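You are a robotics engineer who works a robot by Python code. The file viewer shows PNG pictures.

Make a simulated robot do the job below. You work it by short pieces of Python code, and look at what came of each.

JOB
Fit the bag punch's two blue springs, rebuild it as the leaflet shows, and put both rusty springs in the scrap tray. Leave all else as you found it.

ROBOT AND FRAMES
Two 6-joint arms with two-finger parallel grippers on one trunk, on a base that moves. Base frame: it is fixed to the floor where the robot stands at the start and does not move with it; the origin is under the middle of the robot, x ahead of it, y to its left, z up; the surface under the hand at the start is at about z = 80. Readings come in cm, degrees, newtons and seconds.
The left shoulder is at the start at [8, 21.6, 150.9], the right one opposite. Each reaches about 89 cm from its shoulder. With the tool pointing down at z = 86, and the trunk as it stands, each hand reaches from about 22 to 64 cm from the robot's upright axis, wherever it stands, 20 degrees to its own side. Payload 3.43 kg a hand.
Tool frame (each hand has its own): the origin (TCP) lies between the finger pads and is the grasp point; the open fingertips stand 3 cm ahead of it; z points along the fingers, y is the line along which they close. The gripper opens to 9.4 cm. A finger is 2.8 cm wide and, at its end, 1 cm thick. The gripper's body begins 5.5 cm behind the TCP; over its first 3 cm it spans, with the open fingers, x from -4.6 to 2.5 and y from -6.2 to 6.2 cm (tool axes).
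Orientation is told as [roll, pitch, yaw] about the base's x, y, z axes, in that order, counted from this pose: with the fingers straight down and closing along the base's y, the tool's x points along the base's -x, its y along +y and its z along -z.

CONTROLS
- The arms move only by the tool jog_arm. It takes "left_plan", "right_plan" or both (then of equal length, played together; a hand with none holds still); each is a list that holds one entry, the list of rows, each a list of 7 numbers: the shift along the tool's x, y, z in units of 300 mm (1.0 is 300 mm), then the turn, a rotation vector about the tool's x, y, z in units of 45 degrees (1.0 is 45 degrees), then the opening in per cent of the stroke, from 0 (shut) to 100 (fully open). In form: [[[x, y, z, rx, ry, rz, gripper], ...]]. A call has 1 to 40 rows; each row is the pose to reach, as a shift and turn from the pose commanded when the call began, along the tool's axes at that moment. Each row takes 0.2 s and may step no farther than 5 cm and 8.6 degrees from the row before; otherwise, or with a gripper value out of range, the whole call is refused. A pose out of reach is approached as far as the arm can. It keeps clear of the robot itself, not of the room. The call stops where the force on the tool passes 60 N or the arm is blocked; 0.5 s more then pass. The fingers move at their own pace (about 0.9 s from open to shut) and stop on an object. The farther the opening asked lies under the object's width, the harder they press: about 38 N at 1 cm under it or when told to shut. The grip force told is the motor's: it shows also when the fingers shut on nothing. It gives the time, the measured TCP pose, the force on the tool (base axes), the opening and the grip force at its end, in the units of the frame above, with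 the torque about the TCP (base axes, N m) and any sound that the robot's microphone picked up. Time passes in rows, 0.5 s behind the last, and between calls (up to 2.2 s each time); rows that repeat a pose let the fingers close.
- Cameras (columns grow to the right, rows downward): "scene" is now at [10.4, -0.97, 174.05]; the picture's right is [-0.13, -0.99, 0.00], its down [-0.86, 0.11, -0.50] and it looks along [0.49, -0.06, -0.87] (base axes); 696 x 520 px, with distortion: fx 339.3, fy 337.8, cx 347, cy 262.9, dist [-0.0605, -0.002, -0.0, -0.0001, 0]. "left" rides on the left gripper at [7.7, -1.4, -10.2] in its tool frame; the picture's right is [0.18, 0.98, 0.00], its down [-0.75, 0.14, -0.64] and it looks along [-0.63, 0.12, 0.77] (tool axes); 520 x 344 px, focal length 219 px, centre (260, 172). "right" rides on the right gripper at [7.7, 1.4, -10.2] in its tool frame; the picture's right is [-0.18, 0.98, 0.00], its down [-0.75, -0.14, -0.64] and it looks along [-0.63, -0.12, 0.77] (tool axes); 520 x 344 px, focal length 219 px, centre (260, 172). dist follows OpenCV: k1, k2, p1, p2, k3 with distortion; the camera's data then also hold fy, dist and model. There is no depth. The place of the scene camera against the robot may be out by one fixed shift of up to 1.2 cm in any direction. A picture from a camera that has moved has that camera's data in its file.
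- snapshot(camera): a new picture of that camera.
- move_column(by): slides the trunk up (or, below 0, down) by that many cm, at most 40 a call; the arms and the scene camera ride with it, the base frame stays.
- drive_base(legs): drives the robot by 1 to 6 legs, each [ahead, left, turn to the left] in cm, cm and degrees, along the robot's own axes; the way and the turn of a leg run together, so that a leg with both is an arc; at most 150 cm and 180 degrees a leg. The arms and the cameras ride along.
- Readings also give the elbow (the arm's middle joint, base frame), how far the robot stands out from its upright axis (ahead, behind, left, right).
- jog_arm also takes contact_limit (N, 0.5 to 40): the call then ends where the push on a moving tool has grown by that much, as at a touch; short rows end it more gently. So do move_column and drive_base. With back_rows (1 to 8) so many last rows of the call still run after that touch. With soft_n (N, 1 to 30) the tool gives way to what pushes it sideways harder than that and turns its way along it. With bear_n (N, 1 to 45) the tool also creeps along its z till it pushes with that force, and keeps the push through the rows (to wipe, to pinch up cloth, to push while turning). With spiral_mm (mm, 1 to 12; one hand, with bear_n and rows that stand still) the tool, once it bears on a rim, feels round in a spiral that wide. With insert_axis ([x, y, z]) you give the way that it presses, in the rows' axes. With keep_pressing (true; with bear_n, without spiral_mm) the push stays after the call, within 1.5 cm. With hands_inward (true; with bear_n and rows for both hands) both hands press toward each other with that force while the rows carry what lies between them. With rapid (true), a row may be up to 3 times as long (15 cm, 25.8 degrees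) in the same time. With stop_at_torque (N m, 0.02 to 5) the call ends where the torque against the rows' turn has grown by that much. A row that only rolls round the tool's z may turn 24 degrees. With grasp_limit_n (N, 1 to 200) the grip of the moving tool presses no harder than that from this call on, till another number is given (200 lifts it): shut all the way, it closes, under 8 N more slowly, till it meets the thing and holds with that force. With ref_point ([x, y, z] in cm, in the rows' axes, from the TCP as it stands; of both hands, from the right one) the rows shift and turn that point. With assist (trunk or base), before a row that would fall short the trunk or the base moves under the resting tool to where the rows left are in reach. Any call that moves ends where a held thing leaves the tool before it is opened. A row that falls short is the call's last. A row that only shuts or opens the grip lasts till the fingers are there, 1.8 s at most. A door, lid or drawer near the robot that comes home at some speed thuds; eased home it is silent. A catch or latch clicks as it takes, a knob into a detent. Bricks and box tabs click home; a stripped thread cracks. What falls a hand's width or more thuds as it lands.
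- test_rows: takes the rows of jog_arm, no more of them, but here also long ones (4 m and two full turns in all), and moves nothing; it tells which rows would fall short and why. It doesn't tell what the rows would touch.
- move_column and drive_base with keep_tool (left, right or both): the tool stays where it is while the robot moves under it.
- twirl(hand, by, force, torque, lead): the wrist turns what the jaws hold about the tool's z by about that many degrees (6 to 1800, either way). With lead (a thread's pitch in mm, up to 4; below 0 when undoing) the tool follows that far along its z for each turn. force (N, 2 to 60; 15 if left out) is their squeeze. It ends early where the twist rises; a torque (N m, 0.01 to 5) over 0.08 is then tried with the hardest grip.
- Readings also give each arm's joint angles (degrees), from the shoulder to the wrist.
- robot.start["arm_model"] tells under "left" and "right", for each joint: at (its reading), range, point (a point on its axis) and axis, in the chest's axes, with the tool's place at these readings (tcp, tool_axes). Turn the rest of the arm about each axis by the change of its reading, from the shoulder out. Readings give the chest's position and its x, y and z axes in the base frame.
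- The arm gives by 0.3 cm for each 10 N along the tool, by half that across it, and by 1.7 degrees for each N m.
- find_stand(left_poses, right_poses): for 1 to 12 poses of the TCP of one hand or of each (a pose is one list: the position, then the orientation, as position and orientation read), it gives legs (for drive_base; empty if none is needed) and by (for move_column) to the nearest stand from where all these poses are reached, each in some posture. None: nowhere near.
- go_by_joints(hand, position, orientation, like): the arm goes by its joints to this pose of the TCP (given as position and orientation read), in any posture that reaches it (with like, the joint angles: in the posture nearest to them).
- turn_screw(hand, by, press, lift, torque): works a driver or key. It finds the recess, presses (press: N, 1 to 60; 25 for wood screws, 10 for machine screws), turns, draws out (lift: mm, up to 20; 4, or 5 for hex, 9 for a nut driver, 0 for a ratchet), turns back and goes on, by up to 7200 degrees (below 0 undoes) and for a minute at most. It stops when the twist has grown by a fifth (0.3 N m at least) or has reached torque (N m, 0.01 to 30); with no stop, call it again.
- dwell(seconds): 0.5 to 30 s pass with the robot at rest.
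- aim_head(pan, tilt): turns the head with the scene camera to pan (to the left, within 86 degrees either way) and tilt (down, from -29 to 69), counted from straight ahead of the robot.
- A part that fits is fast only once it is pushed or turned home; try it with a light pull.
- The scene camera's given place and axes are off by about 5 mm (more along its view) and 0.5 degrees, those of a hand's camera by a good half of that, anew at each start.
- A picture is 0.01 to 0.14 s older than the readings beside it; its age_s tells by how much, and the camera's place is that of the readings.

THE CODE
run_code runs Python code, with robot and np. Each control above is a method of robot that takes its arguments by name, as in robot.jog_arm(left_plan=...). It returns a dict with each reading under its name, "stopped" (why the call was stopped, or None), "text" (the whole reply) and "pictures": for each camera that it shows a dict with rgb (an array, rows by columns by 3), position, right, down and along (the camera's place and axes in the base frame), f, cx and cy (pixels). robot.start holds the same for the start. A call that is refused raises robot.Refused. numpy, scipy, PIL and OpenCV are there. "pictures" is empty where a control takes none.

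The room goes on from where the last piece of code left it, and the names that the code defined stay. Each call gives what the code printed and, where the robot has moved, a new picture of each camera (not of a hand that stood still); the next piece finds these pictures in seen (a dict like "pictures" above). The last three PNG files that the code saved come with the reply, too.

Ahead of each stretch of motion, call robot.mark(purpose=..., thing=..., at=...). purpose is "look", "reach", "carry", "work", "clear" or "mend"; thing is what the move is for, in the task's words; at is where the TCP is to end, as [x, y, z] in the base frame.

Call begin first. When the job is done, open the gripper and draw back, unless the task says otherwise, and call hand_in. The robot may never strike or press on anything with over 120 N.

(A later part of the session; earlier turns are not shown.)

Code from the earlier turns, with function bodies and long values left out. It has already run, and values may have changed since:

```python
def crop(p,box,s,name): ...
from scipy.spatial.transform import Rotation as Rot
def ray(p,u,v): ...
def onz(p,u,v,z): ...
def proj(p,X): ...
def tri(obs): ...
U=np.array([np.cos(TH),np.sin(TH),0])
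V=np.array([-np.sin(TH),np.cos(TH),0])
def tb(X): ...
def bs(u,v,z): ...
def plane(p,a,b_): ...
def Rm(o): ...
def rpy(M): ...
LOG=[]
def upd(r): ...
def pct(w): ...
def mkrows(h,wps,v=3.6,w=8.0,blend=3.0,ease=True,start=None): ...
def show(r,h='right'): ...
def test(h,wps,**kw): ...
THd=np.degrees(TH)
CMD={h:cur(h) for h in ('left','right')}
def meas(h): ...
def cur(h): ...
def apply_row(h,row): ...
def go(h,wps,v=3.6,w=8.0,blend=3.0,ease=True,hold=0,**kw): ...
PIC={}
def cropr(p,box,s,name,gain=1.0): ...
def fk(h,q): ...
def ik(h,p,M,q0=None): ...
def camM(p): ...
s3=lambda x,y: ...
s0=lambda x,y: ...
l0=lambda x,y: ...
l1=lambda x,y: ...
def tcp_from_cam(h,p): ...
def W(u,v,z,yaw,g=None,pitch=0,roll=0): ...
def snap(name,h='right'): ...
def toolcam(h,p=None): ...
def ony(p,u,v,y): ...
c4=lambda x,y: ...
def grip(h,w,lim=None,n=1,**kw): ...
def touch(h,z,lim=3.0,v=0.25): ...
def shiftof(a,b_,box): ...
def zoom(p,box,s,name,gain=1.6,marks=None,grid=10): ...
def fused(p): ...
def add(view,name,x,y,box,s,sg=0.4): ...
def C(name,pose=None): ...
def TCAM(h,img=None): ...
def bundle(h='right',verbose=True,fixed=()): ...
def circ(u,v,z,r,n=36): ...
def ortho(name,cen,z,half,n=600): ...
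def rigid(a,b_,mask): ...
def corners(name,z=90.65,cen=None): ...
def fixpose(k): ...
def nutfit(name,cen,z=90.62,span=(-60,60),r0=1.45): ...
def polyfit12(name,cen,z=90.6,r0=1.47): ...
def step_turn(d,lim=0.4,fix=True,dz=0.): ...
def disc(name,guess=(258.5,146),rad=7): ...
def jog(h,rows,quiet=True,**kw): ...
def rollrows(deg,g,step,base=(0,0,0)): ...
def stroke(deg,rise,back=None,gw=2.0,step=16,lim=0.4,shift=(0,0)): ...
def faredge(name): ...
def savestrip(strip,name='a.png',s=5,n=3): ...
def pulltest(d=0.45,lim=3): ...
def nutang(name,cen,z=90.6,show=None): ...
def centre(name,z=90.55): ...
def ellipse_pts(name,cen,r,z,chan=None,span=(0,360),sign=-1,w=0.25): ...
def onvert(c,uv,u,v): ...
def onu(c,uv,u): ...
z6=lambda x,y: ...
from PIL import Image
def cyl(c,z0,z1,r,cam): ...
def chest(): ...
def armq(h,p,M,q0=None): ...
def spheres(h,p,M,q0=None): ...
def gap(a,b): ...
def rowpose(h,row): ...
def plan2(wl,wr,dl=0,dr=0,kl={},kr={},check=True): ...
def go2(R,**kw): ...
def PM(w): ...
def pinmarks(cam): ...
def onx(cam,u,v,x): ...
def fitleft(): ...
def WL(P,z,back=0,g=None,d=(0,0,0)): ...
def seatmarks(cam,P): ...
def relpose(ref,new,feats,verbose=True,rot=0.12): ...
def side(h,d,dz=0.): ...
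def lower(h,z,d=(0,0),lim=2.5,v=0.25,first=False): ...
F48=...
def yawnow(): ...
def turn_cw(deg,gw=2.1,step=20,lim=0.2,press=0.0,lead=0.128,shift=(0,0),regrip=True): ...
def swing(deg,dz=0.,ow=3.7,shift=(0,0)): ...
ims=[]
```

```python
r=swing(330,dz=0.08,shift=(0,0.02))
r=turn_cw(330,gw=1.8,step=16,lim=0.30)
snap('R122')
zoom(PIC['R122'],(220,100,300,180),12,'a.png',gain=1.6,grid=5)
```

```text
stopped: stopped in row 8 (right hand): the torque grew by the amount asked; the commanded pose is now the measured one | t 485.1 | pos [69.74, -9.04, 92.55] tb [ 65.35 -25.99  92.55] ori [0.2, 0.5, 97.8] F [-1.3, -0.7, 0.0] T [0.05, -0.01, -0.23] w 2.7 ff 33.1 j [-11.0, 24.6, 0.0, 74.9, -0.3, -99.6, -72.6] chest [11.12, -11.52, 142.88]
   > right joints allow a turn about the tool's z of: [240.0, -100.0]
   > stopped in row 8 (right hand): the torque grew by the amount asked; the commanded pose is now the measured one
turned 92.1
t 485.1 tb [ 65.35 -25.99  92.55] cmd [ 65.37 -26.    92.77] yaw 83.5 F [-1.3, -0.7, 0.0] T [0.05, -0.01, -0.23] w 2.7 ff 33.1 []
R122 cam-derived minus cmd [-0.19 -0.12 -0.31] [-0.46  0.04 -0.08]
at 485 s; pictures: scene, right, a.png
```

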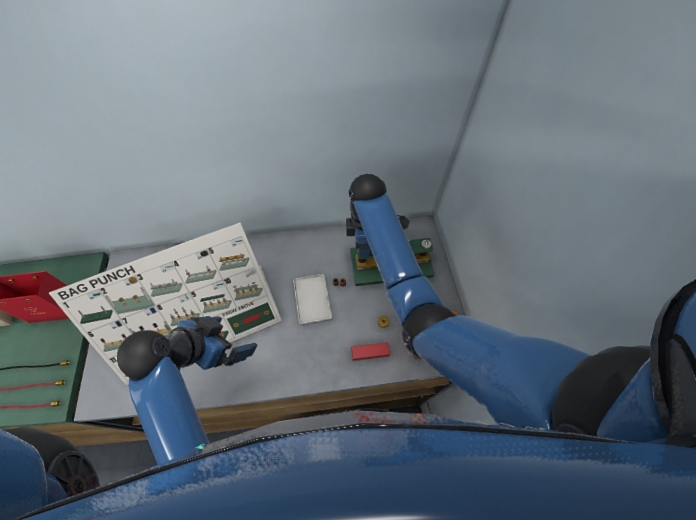

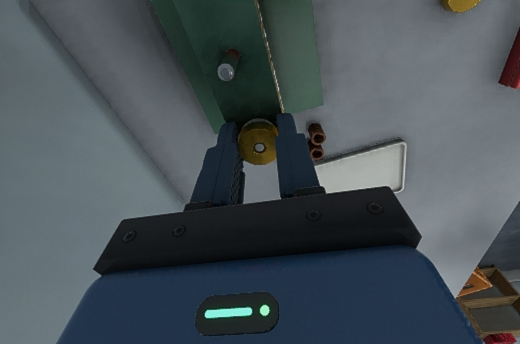

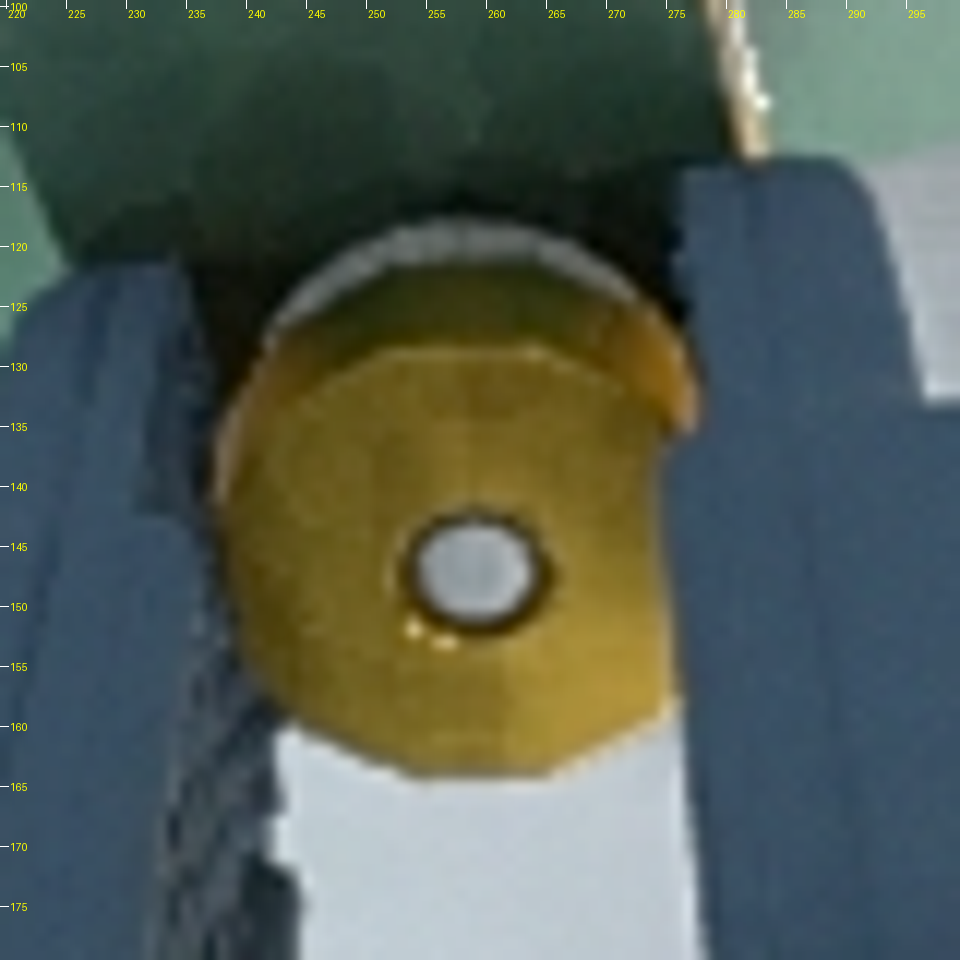

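```python
for r in LOG:
    if 'right_torque' in r and 215<r['time_s']<285 and abs(r['right_position'][2]-92.6)<1 and r['right_grip_width']<3:
        print(r['time_s'],round((r['right_orientation'][2]-THd+180)%360-180,1),'z',r['right_position'][2],'Tz',r['right_torque'][2],'w',r['right_grip_width'],'ff',r['right_finger_force'],(r['stopped'] or '')[:70])
```

```text
216.7 27.2 z 92.9 Tz 0.02 w 2.72 ff 23.2 
217.7 27.1 z 93.42 Tz 0.0 w 2.72 ff 23.6 
229.9 20.6 z 92.21 Tz -0.03 w 2.81 ff 38.2 
232.3 37.7 z 92.38 Tz 0.01 w 2.73 ff 37.6 
232.8 37.7 z 92.38 Tz -0.19 w 2.73 ff 38.3 
233.2 37.8 z 92.38 Tz -0.52 w 2.73 ff 38.2 
233.6 38.0 z 92.38 Tz -0.58 w 2.73 ff 38.0 
234.0 38.3 z 92.39 Tz -0.49 w 2.73 ff 37.9 
234.4 38.7 z 92.39 Tz -0.57 w 2.73 ff 37.5 
235.0 39.3 z 92.39 Tz -0.4 w 2.76 ff 38.1 
235.3 39.5 z 92.39 Tz -0.49 w 2.76 ff 37.9 
236.5 113.9 z 92.53 Tz -0.47 w 2.71 ff 38.2 
243.5 119.5 z 92.39 Tz -0.02 w 2.7 ff 38.4 
252.9 119.5 z 92.64 Tz -0.04 w 2.72 ff 23.0 
260.8 119.8 z 92.68 Tz -0.04 w 2.72 ff 23.1 
268.9 119.8 z 92.93 Tz -0.02 w 2.73 ff 23.1 
277.5 119.6 z 92.97 Tz -0.03 w 2.73 ff 23.3
at 485 s; pictures: none, as the robot has not moved
```

```python
r=turn_cw(45,gw=1.8,step=4,lim=0.56,regrip=False)
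snap('R123')
zoom(PIC['R123'],(220,100,300,180),12,'a.png',gain=1.6,grid=5)
```

```text
stopped: stopped in row 9 (right hand): the torque grew by the amount asked; the commanded pose is now the measured one | t 489.8 | pos [69.7, -9.13, 92.54] tb [ 65.29 -26.06  92.54] ori [0.1, 0.2, 70.0] F [-0.7, 0.3, 1.0] T [-0.01, -0.13, -0.23] w 2.7 ff 33.6 j [-11.0, 24.5, 0.0, 75.0, -0.2, -99.7, -44.8] chest [11.13, -11.53, 142.88]
   > right joints allow a turn about the tool's z of: [210.0, -120.0]
   > stopped in row 9 (right hand): the torque grew by the amount asked; the commanded pose is now the measured one
turned 27.8
t 489.8 tb [ 65.29 -26.06  92.54] cmd [ 65.37 -26.    92.76] yaw 55.7 F [-0.7, 0.3, 1.0] T [-0.01, -0.13, -0.23] w 2.7 ff 33.6 []
R123 cam-derived minus cmd [-0.11 -0.02 -0.23] [-0.28  0.17 -0.05]
at 490 s; pictures: scene, right, a.png
```

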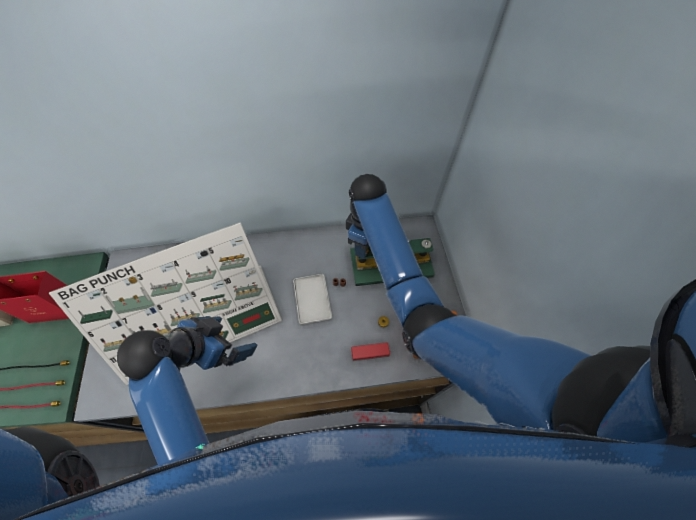

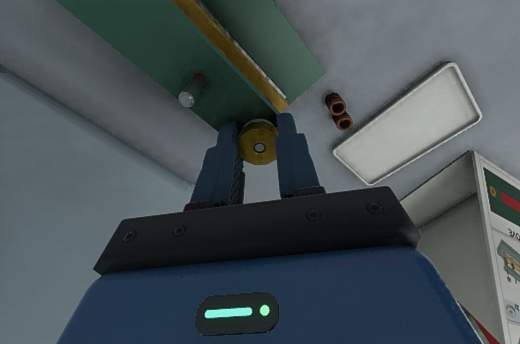

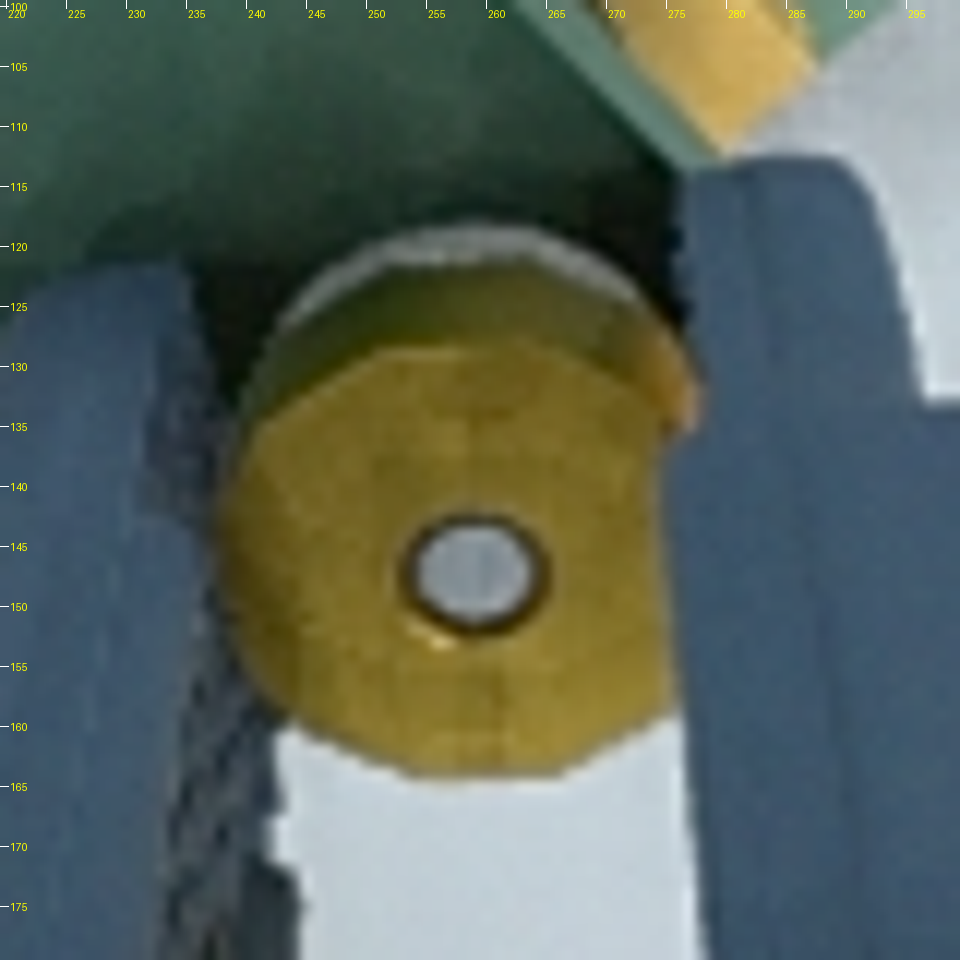

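```python
for r in LOG:
    if 'right_torque' in r and 30<r['time_s']<245 and abs(r['right_position'][2]-92.6)<2:
        q=tb(r['right_position']);ex=[l[:110] for l in r['text'].split('\n') if any(k in l for k in('ound','rolled','twist'))]
        print(r['time_s'],'L' if q[1]>-30 else 'R',round((r['right_orientation'][2]-THd+180)%360-180,1),'z',r['right_position'][2],'Tz',r['right_torque'][2],'Fz',r['right_ft_force'][2],'w',r['right_grip_width'],'ff',r['right_finger_force'],(r['stopped'] or '')[12:60],ex)
```

```text
60.9 L 15.2 z 92.67 Tz -0.01 Fz 0.6 w 4.41 ff 0.0  ['fingers rolled: -360.0']
91.1 L 31.2 z 92.7 Tz 0.01 Fz 0.1 w 4.51 ff 0.0  the wrist rose to the torque asked for ['fingers rolled: -194.0', 'stopped: the twist at the wrist rose to the torque asked for']
91.9 L 31.2 z 92.58 Tz -0.01 Fz 0.8 w 2.7 ff 38.4  []
92.8 L 32.6 z 92.71 Tz -0.06 Fz 1.9 w 2.7 ff 37.4 ow 3 (right hand): the torque grew by the amount []
94.0 L 32.3 z 92.71 Tz -0.05 Fz -0.9 w 2.71 ff 38.1 ow 3 (right hand): the force on the tool changed []
94.9 L 30.7 z 92.72 Tz -0.35 Fz 0.7 w 2.67 ff 38.1 ow 3 (right hand): the torque grew by the amount []
97.9 L 31.2 z 92.72 Tz -0.11 Fz -3.1 w 2.67 ff 37.9 ow 8 (right hand): the force on the tool changed []
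101.3 L 45.9 z 92.74 Tz -0.23 Fz -3.8 w 2.87 ff 21.8  []
106.4 L 37.3 z 92.28 Tz -0.03 Fz -0.5 w 4.18 ff 0.1  []
110.1 L 21.9 z 92.16 Tz 0.53 Fz 4.5 w 2.78 ff 37.7  []
110.9 L 21.0 z 92.13 Tz 0.04 Fz 1.5 w 4.22 ff 0.0  []
116.1 R -75.4 z 92.1 Tz -0.05 Fz -0.3 w 4.2 ff 0.0  []
117.3 R -75.4 z 92.11 Tz -0.03 Fz 0.1 w 2.79 ff 27.2  []
118.5 R -75.3 z 92.11 Tz 0.07 Fz -0.5 w 2.79 ff 26.8 ow 4 (right hand): the force on the tool changed []
120.6 R -75.5 z 92.12 Tz 0.04 Fz -3.4 w 2.76 ff 37.7 ow 8 (right hand): the force on the tool changed []
124.5 R -64.0 z 92.23 Tz -0.26 Fz -0.2 w 2.73 ff 20.6  []
125.2 R -63.6 z 92.32 Tz 0.01 Fz -0.6 w 4.02 ff 0.1  []
127.0 R -103.4 z 92.36 Tz -0.02 Fz 0.2 w 4.02 ff 0.0  []
130.1 R -82.4 z 92.48 Tz -0.21 Fz 1.4 w 2.79 ff 38.0  []
131.9 R -62.4 z 92.48 Tz -0.16 Fz -3.7 w 2.79 ff 38.0  []
133.7 R -38.3 z 92.49 Tz -0.15 Fz -1.2 w 2.79 ff 38.2  []
135.6 R -14.0 z 92.46 Tz -0.11 Fz -1.4 w 2.79 ff 37.7  []
137.4 R 7.9 z 92.48 Tz -0.09 Fz -4.0 w 2.76 ff 37.7  []
139.4 R 29.7 z 92.49 Tz -0.26 Fz -4.8 w 2.76 ff 38.3  []
141.4 R 7.7 z 92.53 Tz 0.42 Fz -14.9 w 2.68 ff 37.5  []
143.2 R -14.7 z 92.55 Tz 0.65 Fz -12.2 w 2.72 ff 38.3  []
145.2 R -38.3 z 92.71 Tz 0.45 Fz -9.6 w 2.88 ff 38.1  []
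147.1 R -62.0 z 92.89 Tz 0.01 Fz -5.2 w 2.8 ff 38.3  []
148.7 R -62.2 z 92.84 Tz 0.05 Fz -0.6 w 3.96 ff 0.1  []
150.5 R -106.7 z 92.4 Tz 0.0 Fz -0.4 w 3.96 ff 0.0  []
153.5 R -93.9 z 92.43 Tz -0.52 Fz 0.4 w 2.8 ff 38.0  []
155.2 R -73.1 z 92.43 Tz -0.31 Fz 0.3 w 2.8 ff 38.2  []
156.8 R -53.1 z 92.43 Tz -0.2 Fz 1.5 w 2.8 ff 37.9  []
158.4 R -32.9 z 92.44 Tz -0.12 Fz 1.1 w 2.8 ff 37.7  []
160.6 R -2.9 z 92.45 Tz -0.04 Fz 0.1 w 2.8 ff 37.8  []
162.8 R 27.1 z 92.46 Tz -0.02 Fz -0.2 w 2.8 ff 37.9  []
163.9 R 27.1 z 92.46 Tz -0.02 Fz 1.6 w 2.8 ff 37.8 ow 3 (right hand): the force on the tool changed []
167.0 R -152.8 z 92.48 Tz 0.01 Fz -0.1 w 3.89 ff 0.1  []
170.7 R 27.3 z 92.57 Tz -0.01 Fz 2.0 w 2.72 ff 22.8  []
173.6 R -152.9 z 92.45 Tz 0.01 Fz -0.8 w 3.92 ff 0.1  []
177.2 R 27.3 z 92.5 Tz -0.04 Fz 1.4 w 2.72 ff 23.2  []
180.2 R -152.8 z 92.69 Tz 0.01 Fz 1.6 w 3.95 ff 0.1  []
183.9 R 27.4 z 92.73 Tz -0.05 Fz 3.3 w 2.71 ff 22.4  []
187.0 R -152.9 z 92.72 Tz -0.02 Fz 1.2 w 3.92 ff 0.1  []
190.4 R 27.5 z 92.74 Tz -0.05 Fz 1.3 w 2.75 ff 22.8  []
193.2 R -152.6 z 92.69 Tz -0.03 Fz -0.1 w 3.94 ff 0.0  []
196.8 R 27.4 z 92.71 Tz -0.05 Fz 0.3 w 2.71 ff 23.0  []
199.9 R -153.0 z 92.7 Tz -0.01 Fz -0.5 w 3.94 ff 0.0  []
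203.6 R 27.5 z 92.81 Tz -0.01 Fz 1.2 w 2.72 ff 23.1  []
206.6 R -152.9 z 92.87 Tz -0.01 Fz 0.0 w 3.94 ff 0.1  []
210.2 R 27.3 z 93.0 Tz 0.05 Fz 0.9 w 2.73 ff 22.6  []
213.1 R -153.0 z 92.88 Tz -0.04 Fz 0.0 w 3.92 ff 0.0  []
216.7 R 27.2 z 92.9 Tz 0.02 Fz -0.1 w 2.72 ff 23.2  []
217.7 R 27.1 z 93.42 Tz 0.0 Fz -0.7 w 2.72 ff 23.6  []
218.7 R 27.1 z 94.56 Tz 0.02 Fz -0.5 w 2.72 ff 22.9  []
226.5 L 8.7 z 92.36 Tz 0.03 Fz -0.3 w 4.0 ff 0.0  []
229.9 L 20.6 z 92.21 Tz -0.03 Fz 0.0 w 2.81 ff 38.2  []
231.5 L 37.7 z 92.42 Tz 0.03 Fz 0.4 w 3.93 ff 0.1  []
232.3 L 37.7 z 92.38 Tz 0.01 Fz -0.2 w 2.73 ff 37.6  []
232.8 L 37.7 z 92.38 Tz -0.19 Fz 0.0 w 2.73 ff 38.3  []
233.2 L 37.8 z 92.38 Tz -0.52 Fz 0.1 w 2.73 ff 38.2  []
233.6 L 38.0 z 92.38 Tz -0.58 Fz -0.5 w 2.73 ff 38.0  []
234.0 L 38.3 z 92.39 Tz -0.49 Fz 0.6 w 2.73 ff 37.9  []
234.4 L 38.7 z 92.39 Tz -0.57 Fz 0.0 w 2.73 ff 37.5  []
235.0 L 39.3 z 92.39 Tz -0.4 Fz -0.5 w 2.76 ff 38.1  []
235.3 L 39.5 z 92.39 Tz -0.49 Fz 0.8 w 2.76 ff 37.9  []
236.5 L 113.9 z 92.53 Tz -0.47 Fz 0.5 w 2.71 ff 38.2  []
240.1 L -135.6 z 92.38 Tz 0.04 Fz -0.1 w 3.91 ff 0.0  []
243.5 L 119.5 z 92.39 Tz -0.02 Fz 0.6 w 2.7 ff 38.4  []
at 490 s; pictures: none, as the robot has not moved
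```

```python
r=turn_cw(22,gw=1.65,step=5,lim=0.8,regrip=False)
snap('R124')
zoom(PIC['R124'],(220,100,300,180),12,'a.png',gain=1.6,grid=5)
```

```text
t 493.0 tb [ 65.26 -26.03  92.53] cmd [ 65.37 -26.    92.75] yaw 33.7 F [-0.7, 3.0, -0.9] T [-0.16, -0.06, 0.73] w 2.71 ff 34.5 []
R124 cam-derived minus cmd [-0.31 -0.12 -0.26] [-0.24  0.31  1.9 ]
at 493 s; pictures: scene, right, a.png
```

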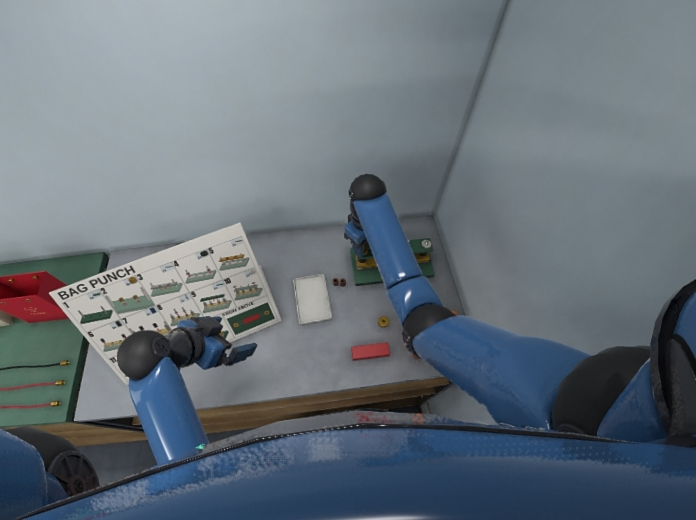

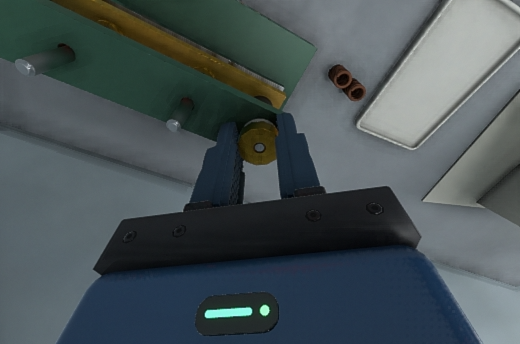

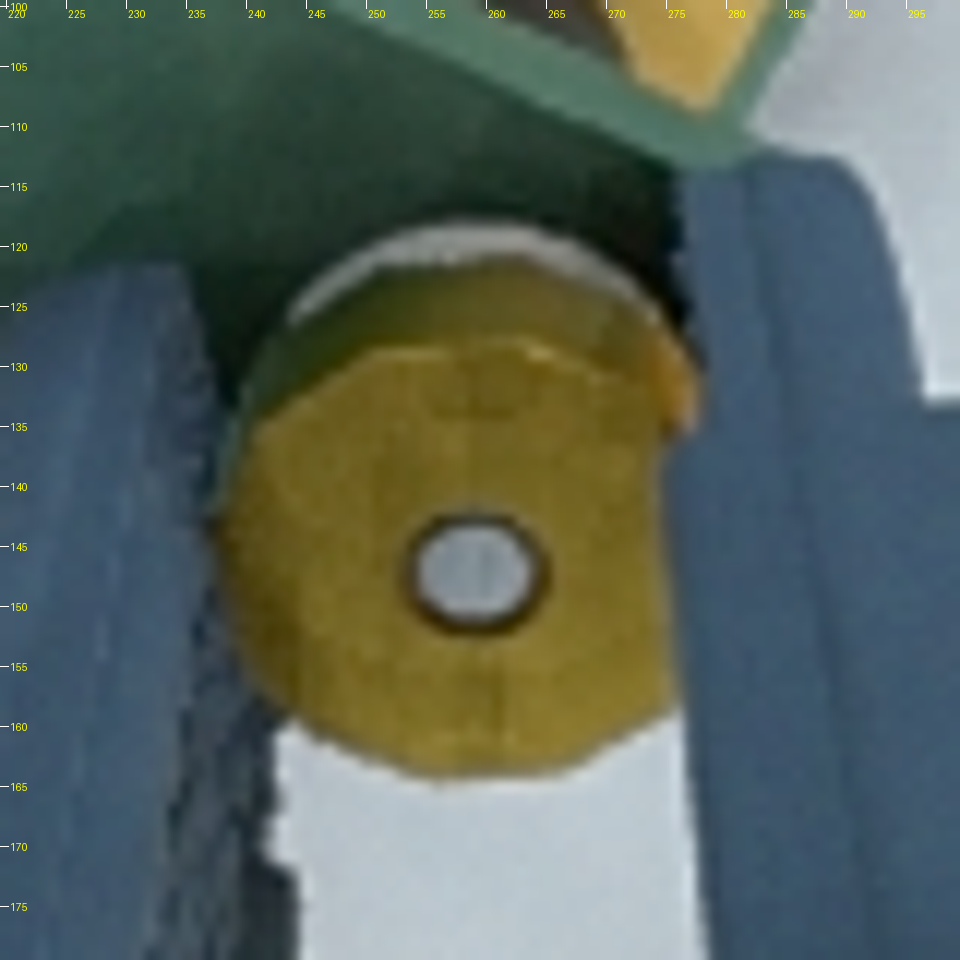

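```python
print(LOG[-1]['text'][-400:])
a=tb(CMD['right'][0]);y0=yawnow()
robot.mark(purpose='clear',thing='left thumb nut',at=[float(x) for x in bs(a[0],a[1],96)])
jog('right',[[0,0,0,0,0,0,pct(3.9)]])
snap('R125')
robot.mark(purpose='reach',thing='right thumb nut',at=[float(x) for x in bs(47.5,-29,83.15)])
wr=[W(a[0],a[1],96,y0,4.0),W(55,-27.7,94.5,29,4.2),W(47.42,-29,88.5,27,4.2),W(47.42,-29,83.28,27,3.9)]
r=go('right',wr,v=3.0,blend=2.2)
snap('R126')
zoom(PIC['R126'],(0,0,520,260),3,'a.png',gain=1.3,grid=20)
zoom(PIC['R40'],(0,0,520,260),3,'b.png',gain=1.3,grid=20)
zoom(PIC['R125'],(220,100,300,180),12,'c.png',gain=1.6,grid=5)
for n in('R35','R360','R361','R370','R371','R372','R373','R374','R375','R38','R39','R40'): print(n,tb(PIC[n]['cmd'][0]),tb(PIC[n]['meas'][0]),round(rpy(PIC[n]['cmd'][1])[2]-THd,1),PIC[n]['w'])
```

```text
74.9, -0.1, -99.8, -24.7]
right_elbow: [40.87, -22.73, 111.44]
right joints allow a turn about the tool's z of: [190.0, -140.0]
trunk travel left (down, up): [-76.0, 8.0]
robot x, y, heading: [11.1, -11.49, 14.3]
stands out: [62.2, 40.4, 34.9, 37.4]
chest position: [11.12, -11.54, 142.88]
chest axes: [[0.9693, 0.246, 0.0], [-0.246, 0.9693, -0.0002], [0.0, 0.0002, 1.0]]
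head pan, tilt: [-7.5, 60.1]
R125 cam-derived minus cmd [-0.1  -0.13 -0.25] [-0.24  0.33  0.78]
stopped: None | t 496.7 | pos [53.12, -16.64, 83.2] tb [ 47.36 -29.25  83.2 ] ori [0.0, 0.6, 42.1] F [0.3, -0.6, 0.4] T [0.0, -0.02, -0.01] w 3.92 ff 0.1 j [-11.4, -5.1, 0.0, 96.7, -0.3, -92.2, -16.4] chest [11.12, -11.56, 142.88]
   > right joints allow a turn about the tool's z of: [180.0, -150.0]
   meas-cmd [ 0.01 -0.25 -0.08] [-0.4   0.45  0.8 ]
R126 cam-derived minus cmd [-0.14 -0.29 -0.22] [-0.53  0.48  0.71]
R35 [ 65.04 -43.57  92.42] [ 65.14 -43.53  92.46] 27.0 2.8
R360 [ 65.04 -43.57  92.48] [ 65.12 -43.47  92.57] 27.0 2.72
R361 [ 65.04 -43.57  92.53] [ 65.06 -43.47  92.5 ] 27.0 2.72
R370 [ 65.04 -43.57  92.59] [ 65.16 -43.61  92.73] 27.0 2.71
R371 [ 65.04 -43.57  92.66] [ 65.16 -43.61  92.74] 27.0 2.75
R372 [ 65.04 -43.57  92.72] [ 65.12 -43.56  92.71] 27.0 2.71
R373 [ 65.04 -43.57  92.78] [ 65.3  -43.5   92.81] 27.0 2.72
R374 [ 65.04 -43.57  92.84] [ 65.04 -43.59  93.  ] 27.0 2.73
R375 [ 65.04 -43.57  92.91] [ 65.14 -43.66  92.9 ] 27.0 2.72
R38 [ 65.04 -43.57  93.36] [ 65.14 -43.61  93.42] 27.0 2.72
R39 [ 47.5  -29.    83.12] [ 47.5  -29.06  83.11] 27.0 2.72
R40 [ 47.5  -29.    83.12] [ 47.51 -29.05  83.11] 27.0 3.88
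at 497 s; pictures: scene, right, a.png, b.png, c.png
```

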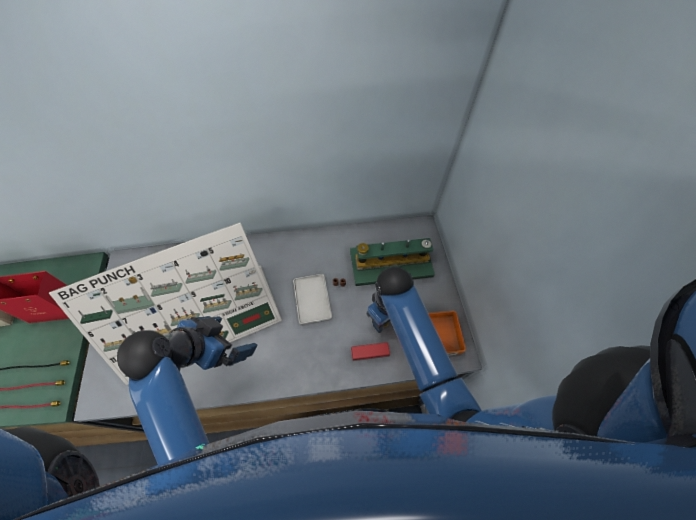

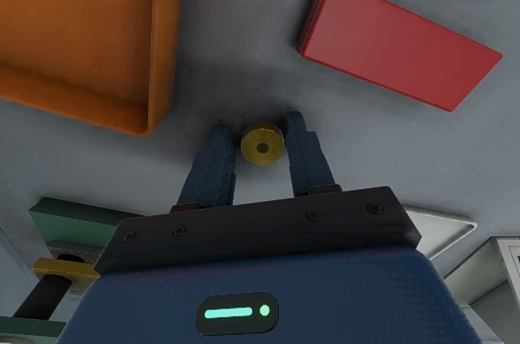

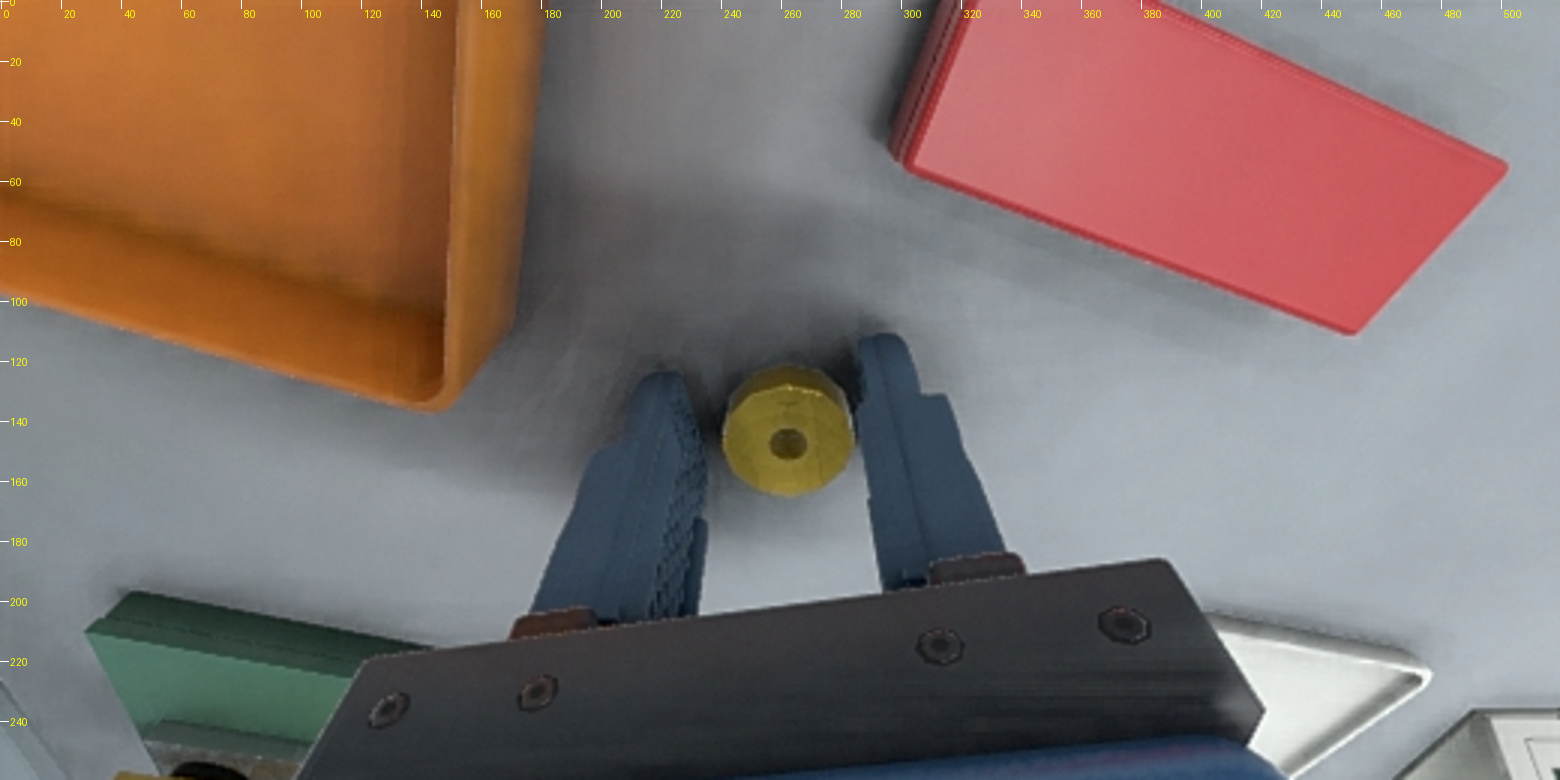

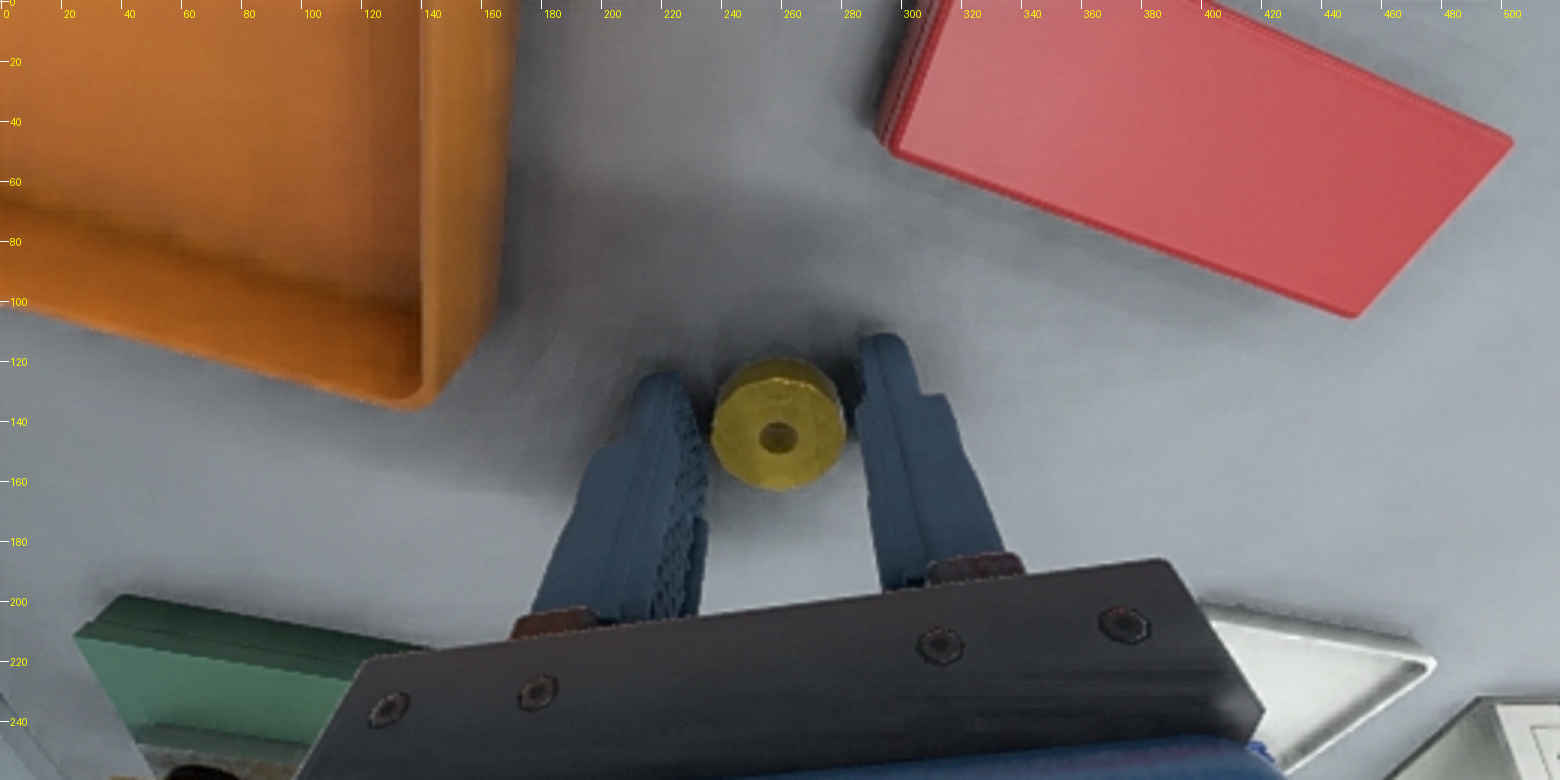

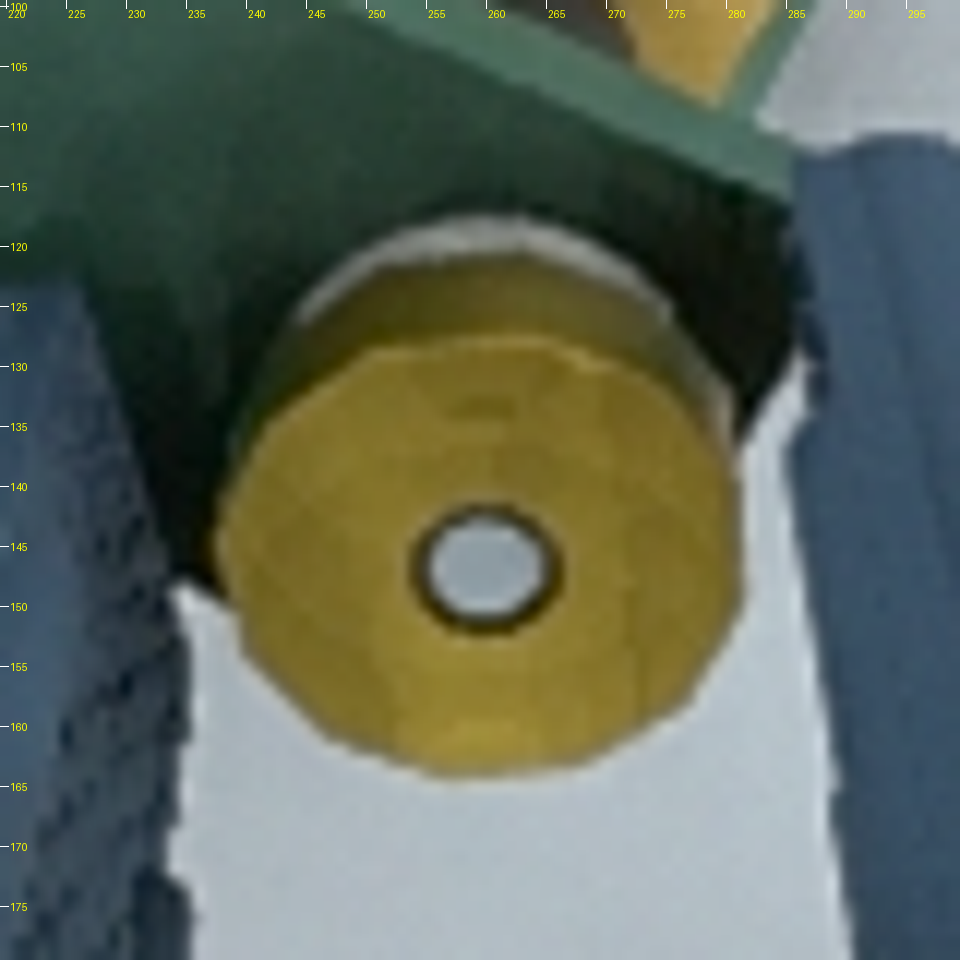

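```python
F40=[(259,145,81.3,14),(298,50,81.9,8),(451,104,81.9,8),(502,47,81.9,8),(140,132,82.4,9),(476,220,80.6,8),(26,211,81.5,8),(42,199,79.9,7)]
d=relpose('R40','R126',F40)
t,M=PIC['R126']['rel'];t0,M0=fused(PIC['R40']);tc0,Mc0=PIC['R40']['cmd']
Mm=Rot.from_matrix([meas('right')[1],tcp_from_cam('right',PIC['R126'])[1],M]).mean().as_matrix()
CMD['right']=(tc0+(t-t0),Mm);print(tb(CMD['right'][0]),rpy(Mm))
tgt=bs(47.5,-29,83.12);Mt=Rm([0,0,THd+27]);p,M=CMD['right']
row=[*(M.T@(tgt-p)/30),*(Rot.from_matrix(M.T@Mt).as_rotvec(degrees=True)/45)]
r=jog('right',[row+[pct(3.7)],row+[pct(3.4)],row+[pct(2.1)]],quiet=False)
snap('R127');d=relpose('R40','R127',F40)
zoom(PIC['R127'],(220,100,300,180),12,'a.png',gain=1.6,grid=5)
zoom(PIC['R375'],(220,100,300,180),12,'b.png',gain=1.6,grid=5)
zoom(PIC['R375'],(0,0,520,260),3,'c.png',gain=1.3,grid=20)
```

```text
R126 - R40 shift uvz [-0.16 -0.27  0.13] rot [-0.47  0.41  0.65] | cmd diff [-0.08  0.    0.16] | ncc [0.97, 0.98, 0.99, 0.99, 0.99, 0.99, 1.0, 1.0] res [[0.2, 0.2], [0.2, 0.2], [-0.2, -0.1], [0.0, -0.1], [-0.5, -0.0], [0.0, -0.1], [0.0, -0.0], [0.0, -0.0]]
[ 47.34 -29.27  83.24] [-0.08  0.64 42.04]
stopped: None | t 498.0 | pos [53.18, -16.5, 83.11] tb [ 47.46 -29.12  83.11] ori [0.1, 0.0, 41.1] F [-0.3, -1.0, 0.8] T [0.02, 0.02, 0.0] w 2.7 ff 22.6 j [-11.6, -5.2, 0.0, 96.7, 0.1, -91.5, -15.2] chest [11.12, -11.56, 142.88]
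   > right joints allow a turn about the tool's z of: [180.0, -150.0]
R127 cam-derived minus cmd [-0.2  -0.09  0.  ] [ 0.03  0.07 -0.24]
R127 - R40 shift uvz [-0.01 -0.    0.08] rot [-0.06 -0.1  -0.32] | cmd diff [-0.  0.  0.] | ncc [0.92, 0.99, 1.0, 0.99, 0.99, 0.98, 1.0, 1.0] res [[0.5, 0.0], [0.0, 0.1], [-0.1, 0.1], [-0.1, -0.1], [-0.0, 0.1], [0.1, -0.0], [-0.1, -0.2], [-0.1, 0.0]]
at 498 s; pictures: scene, right, a.png, b.png, c.png
```

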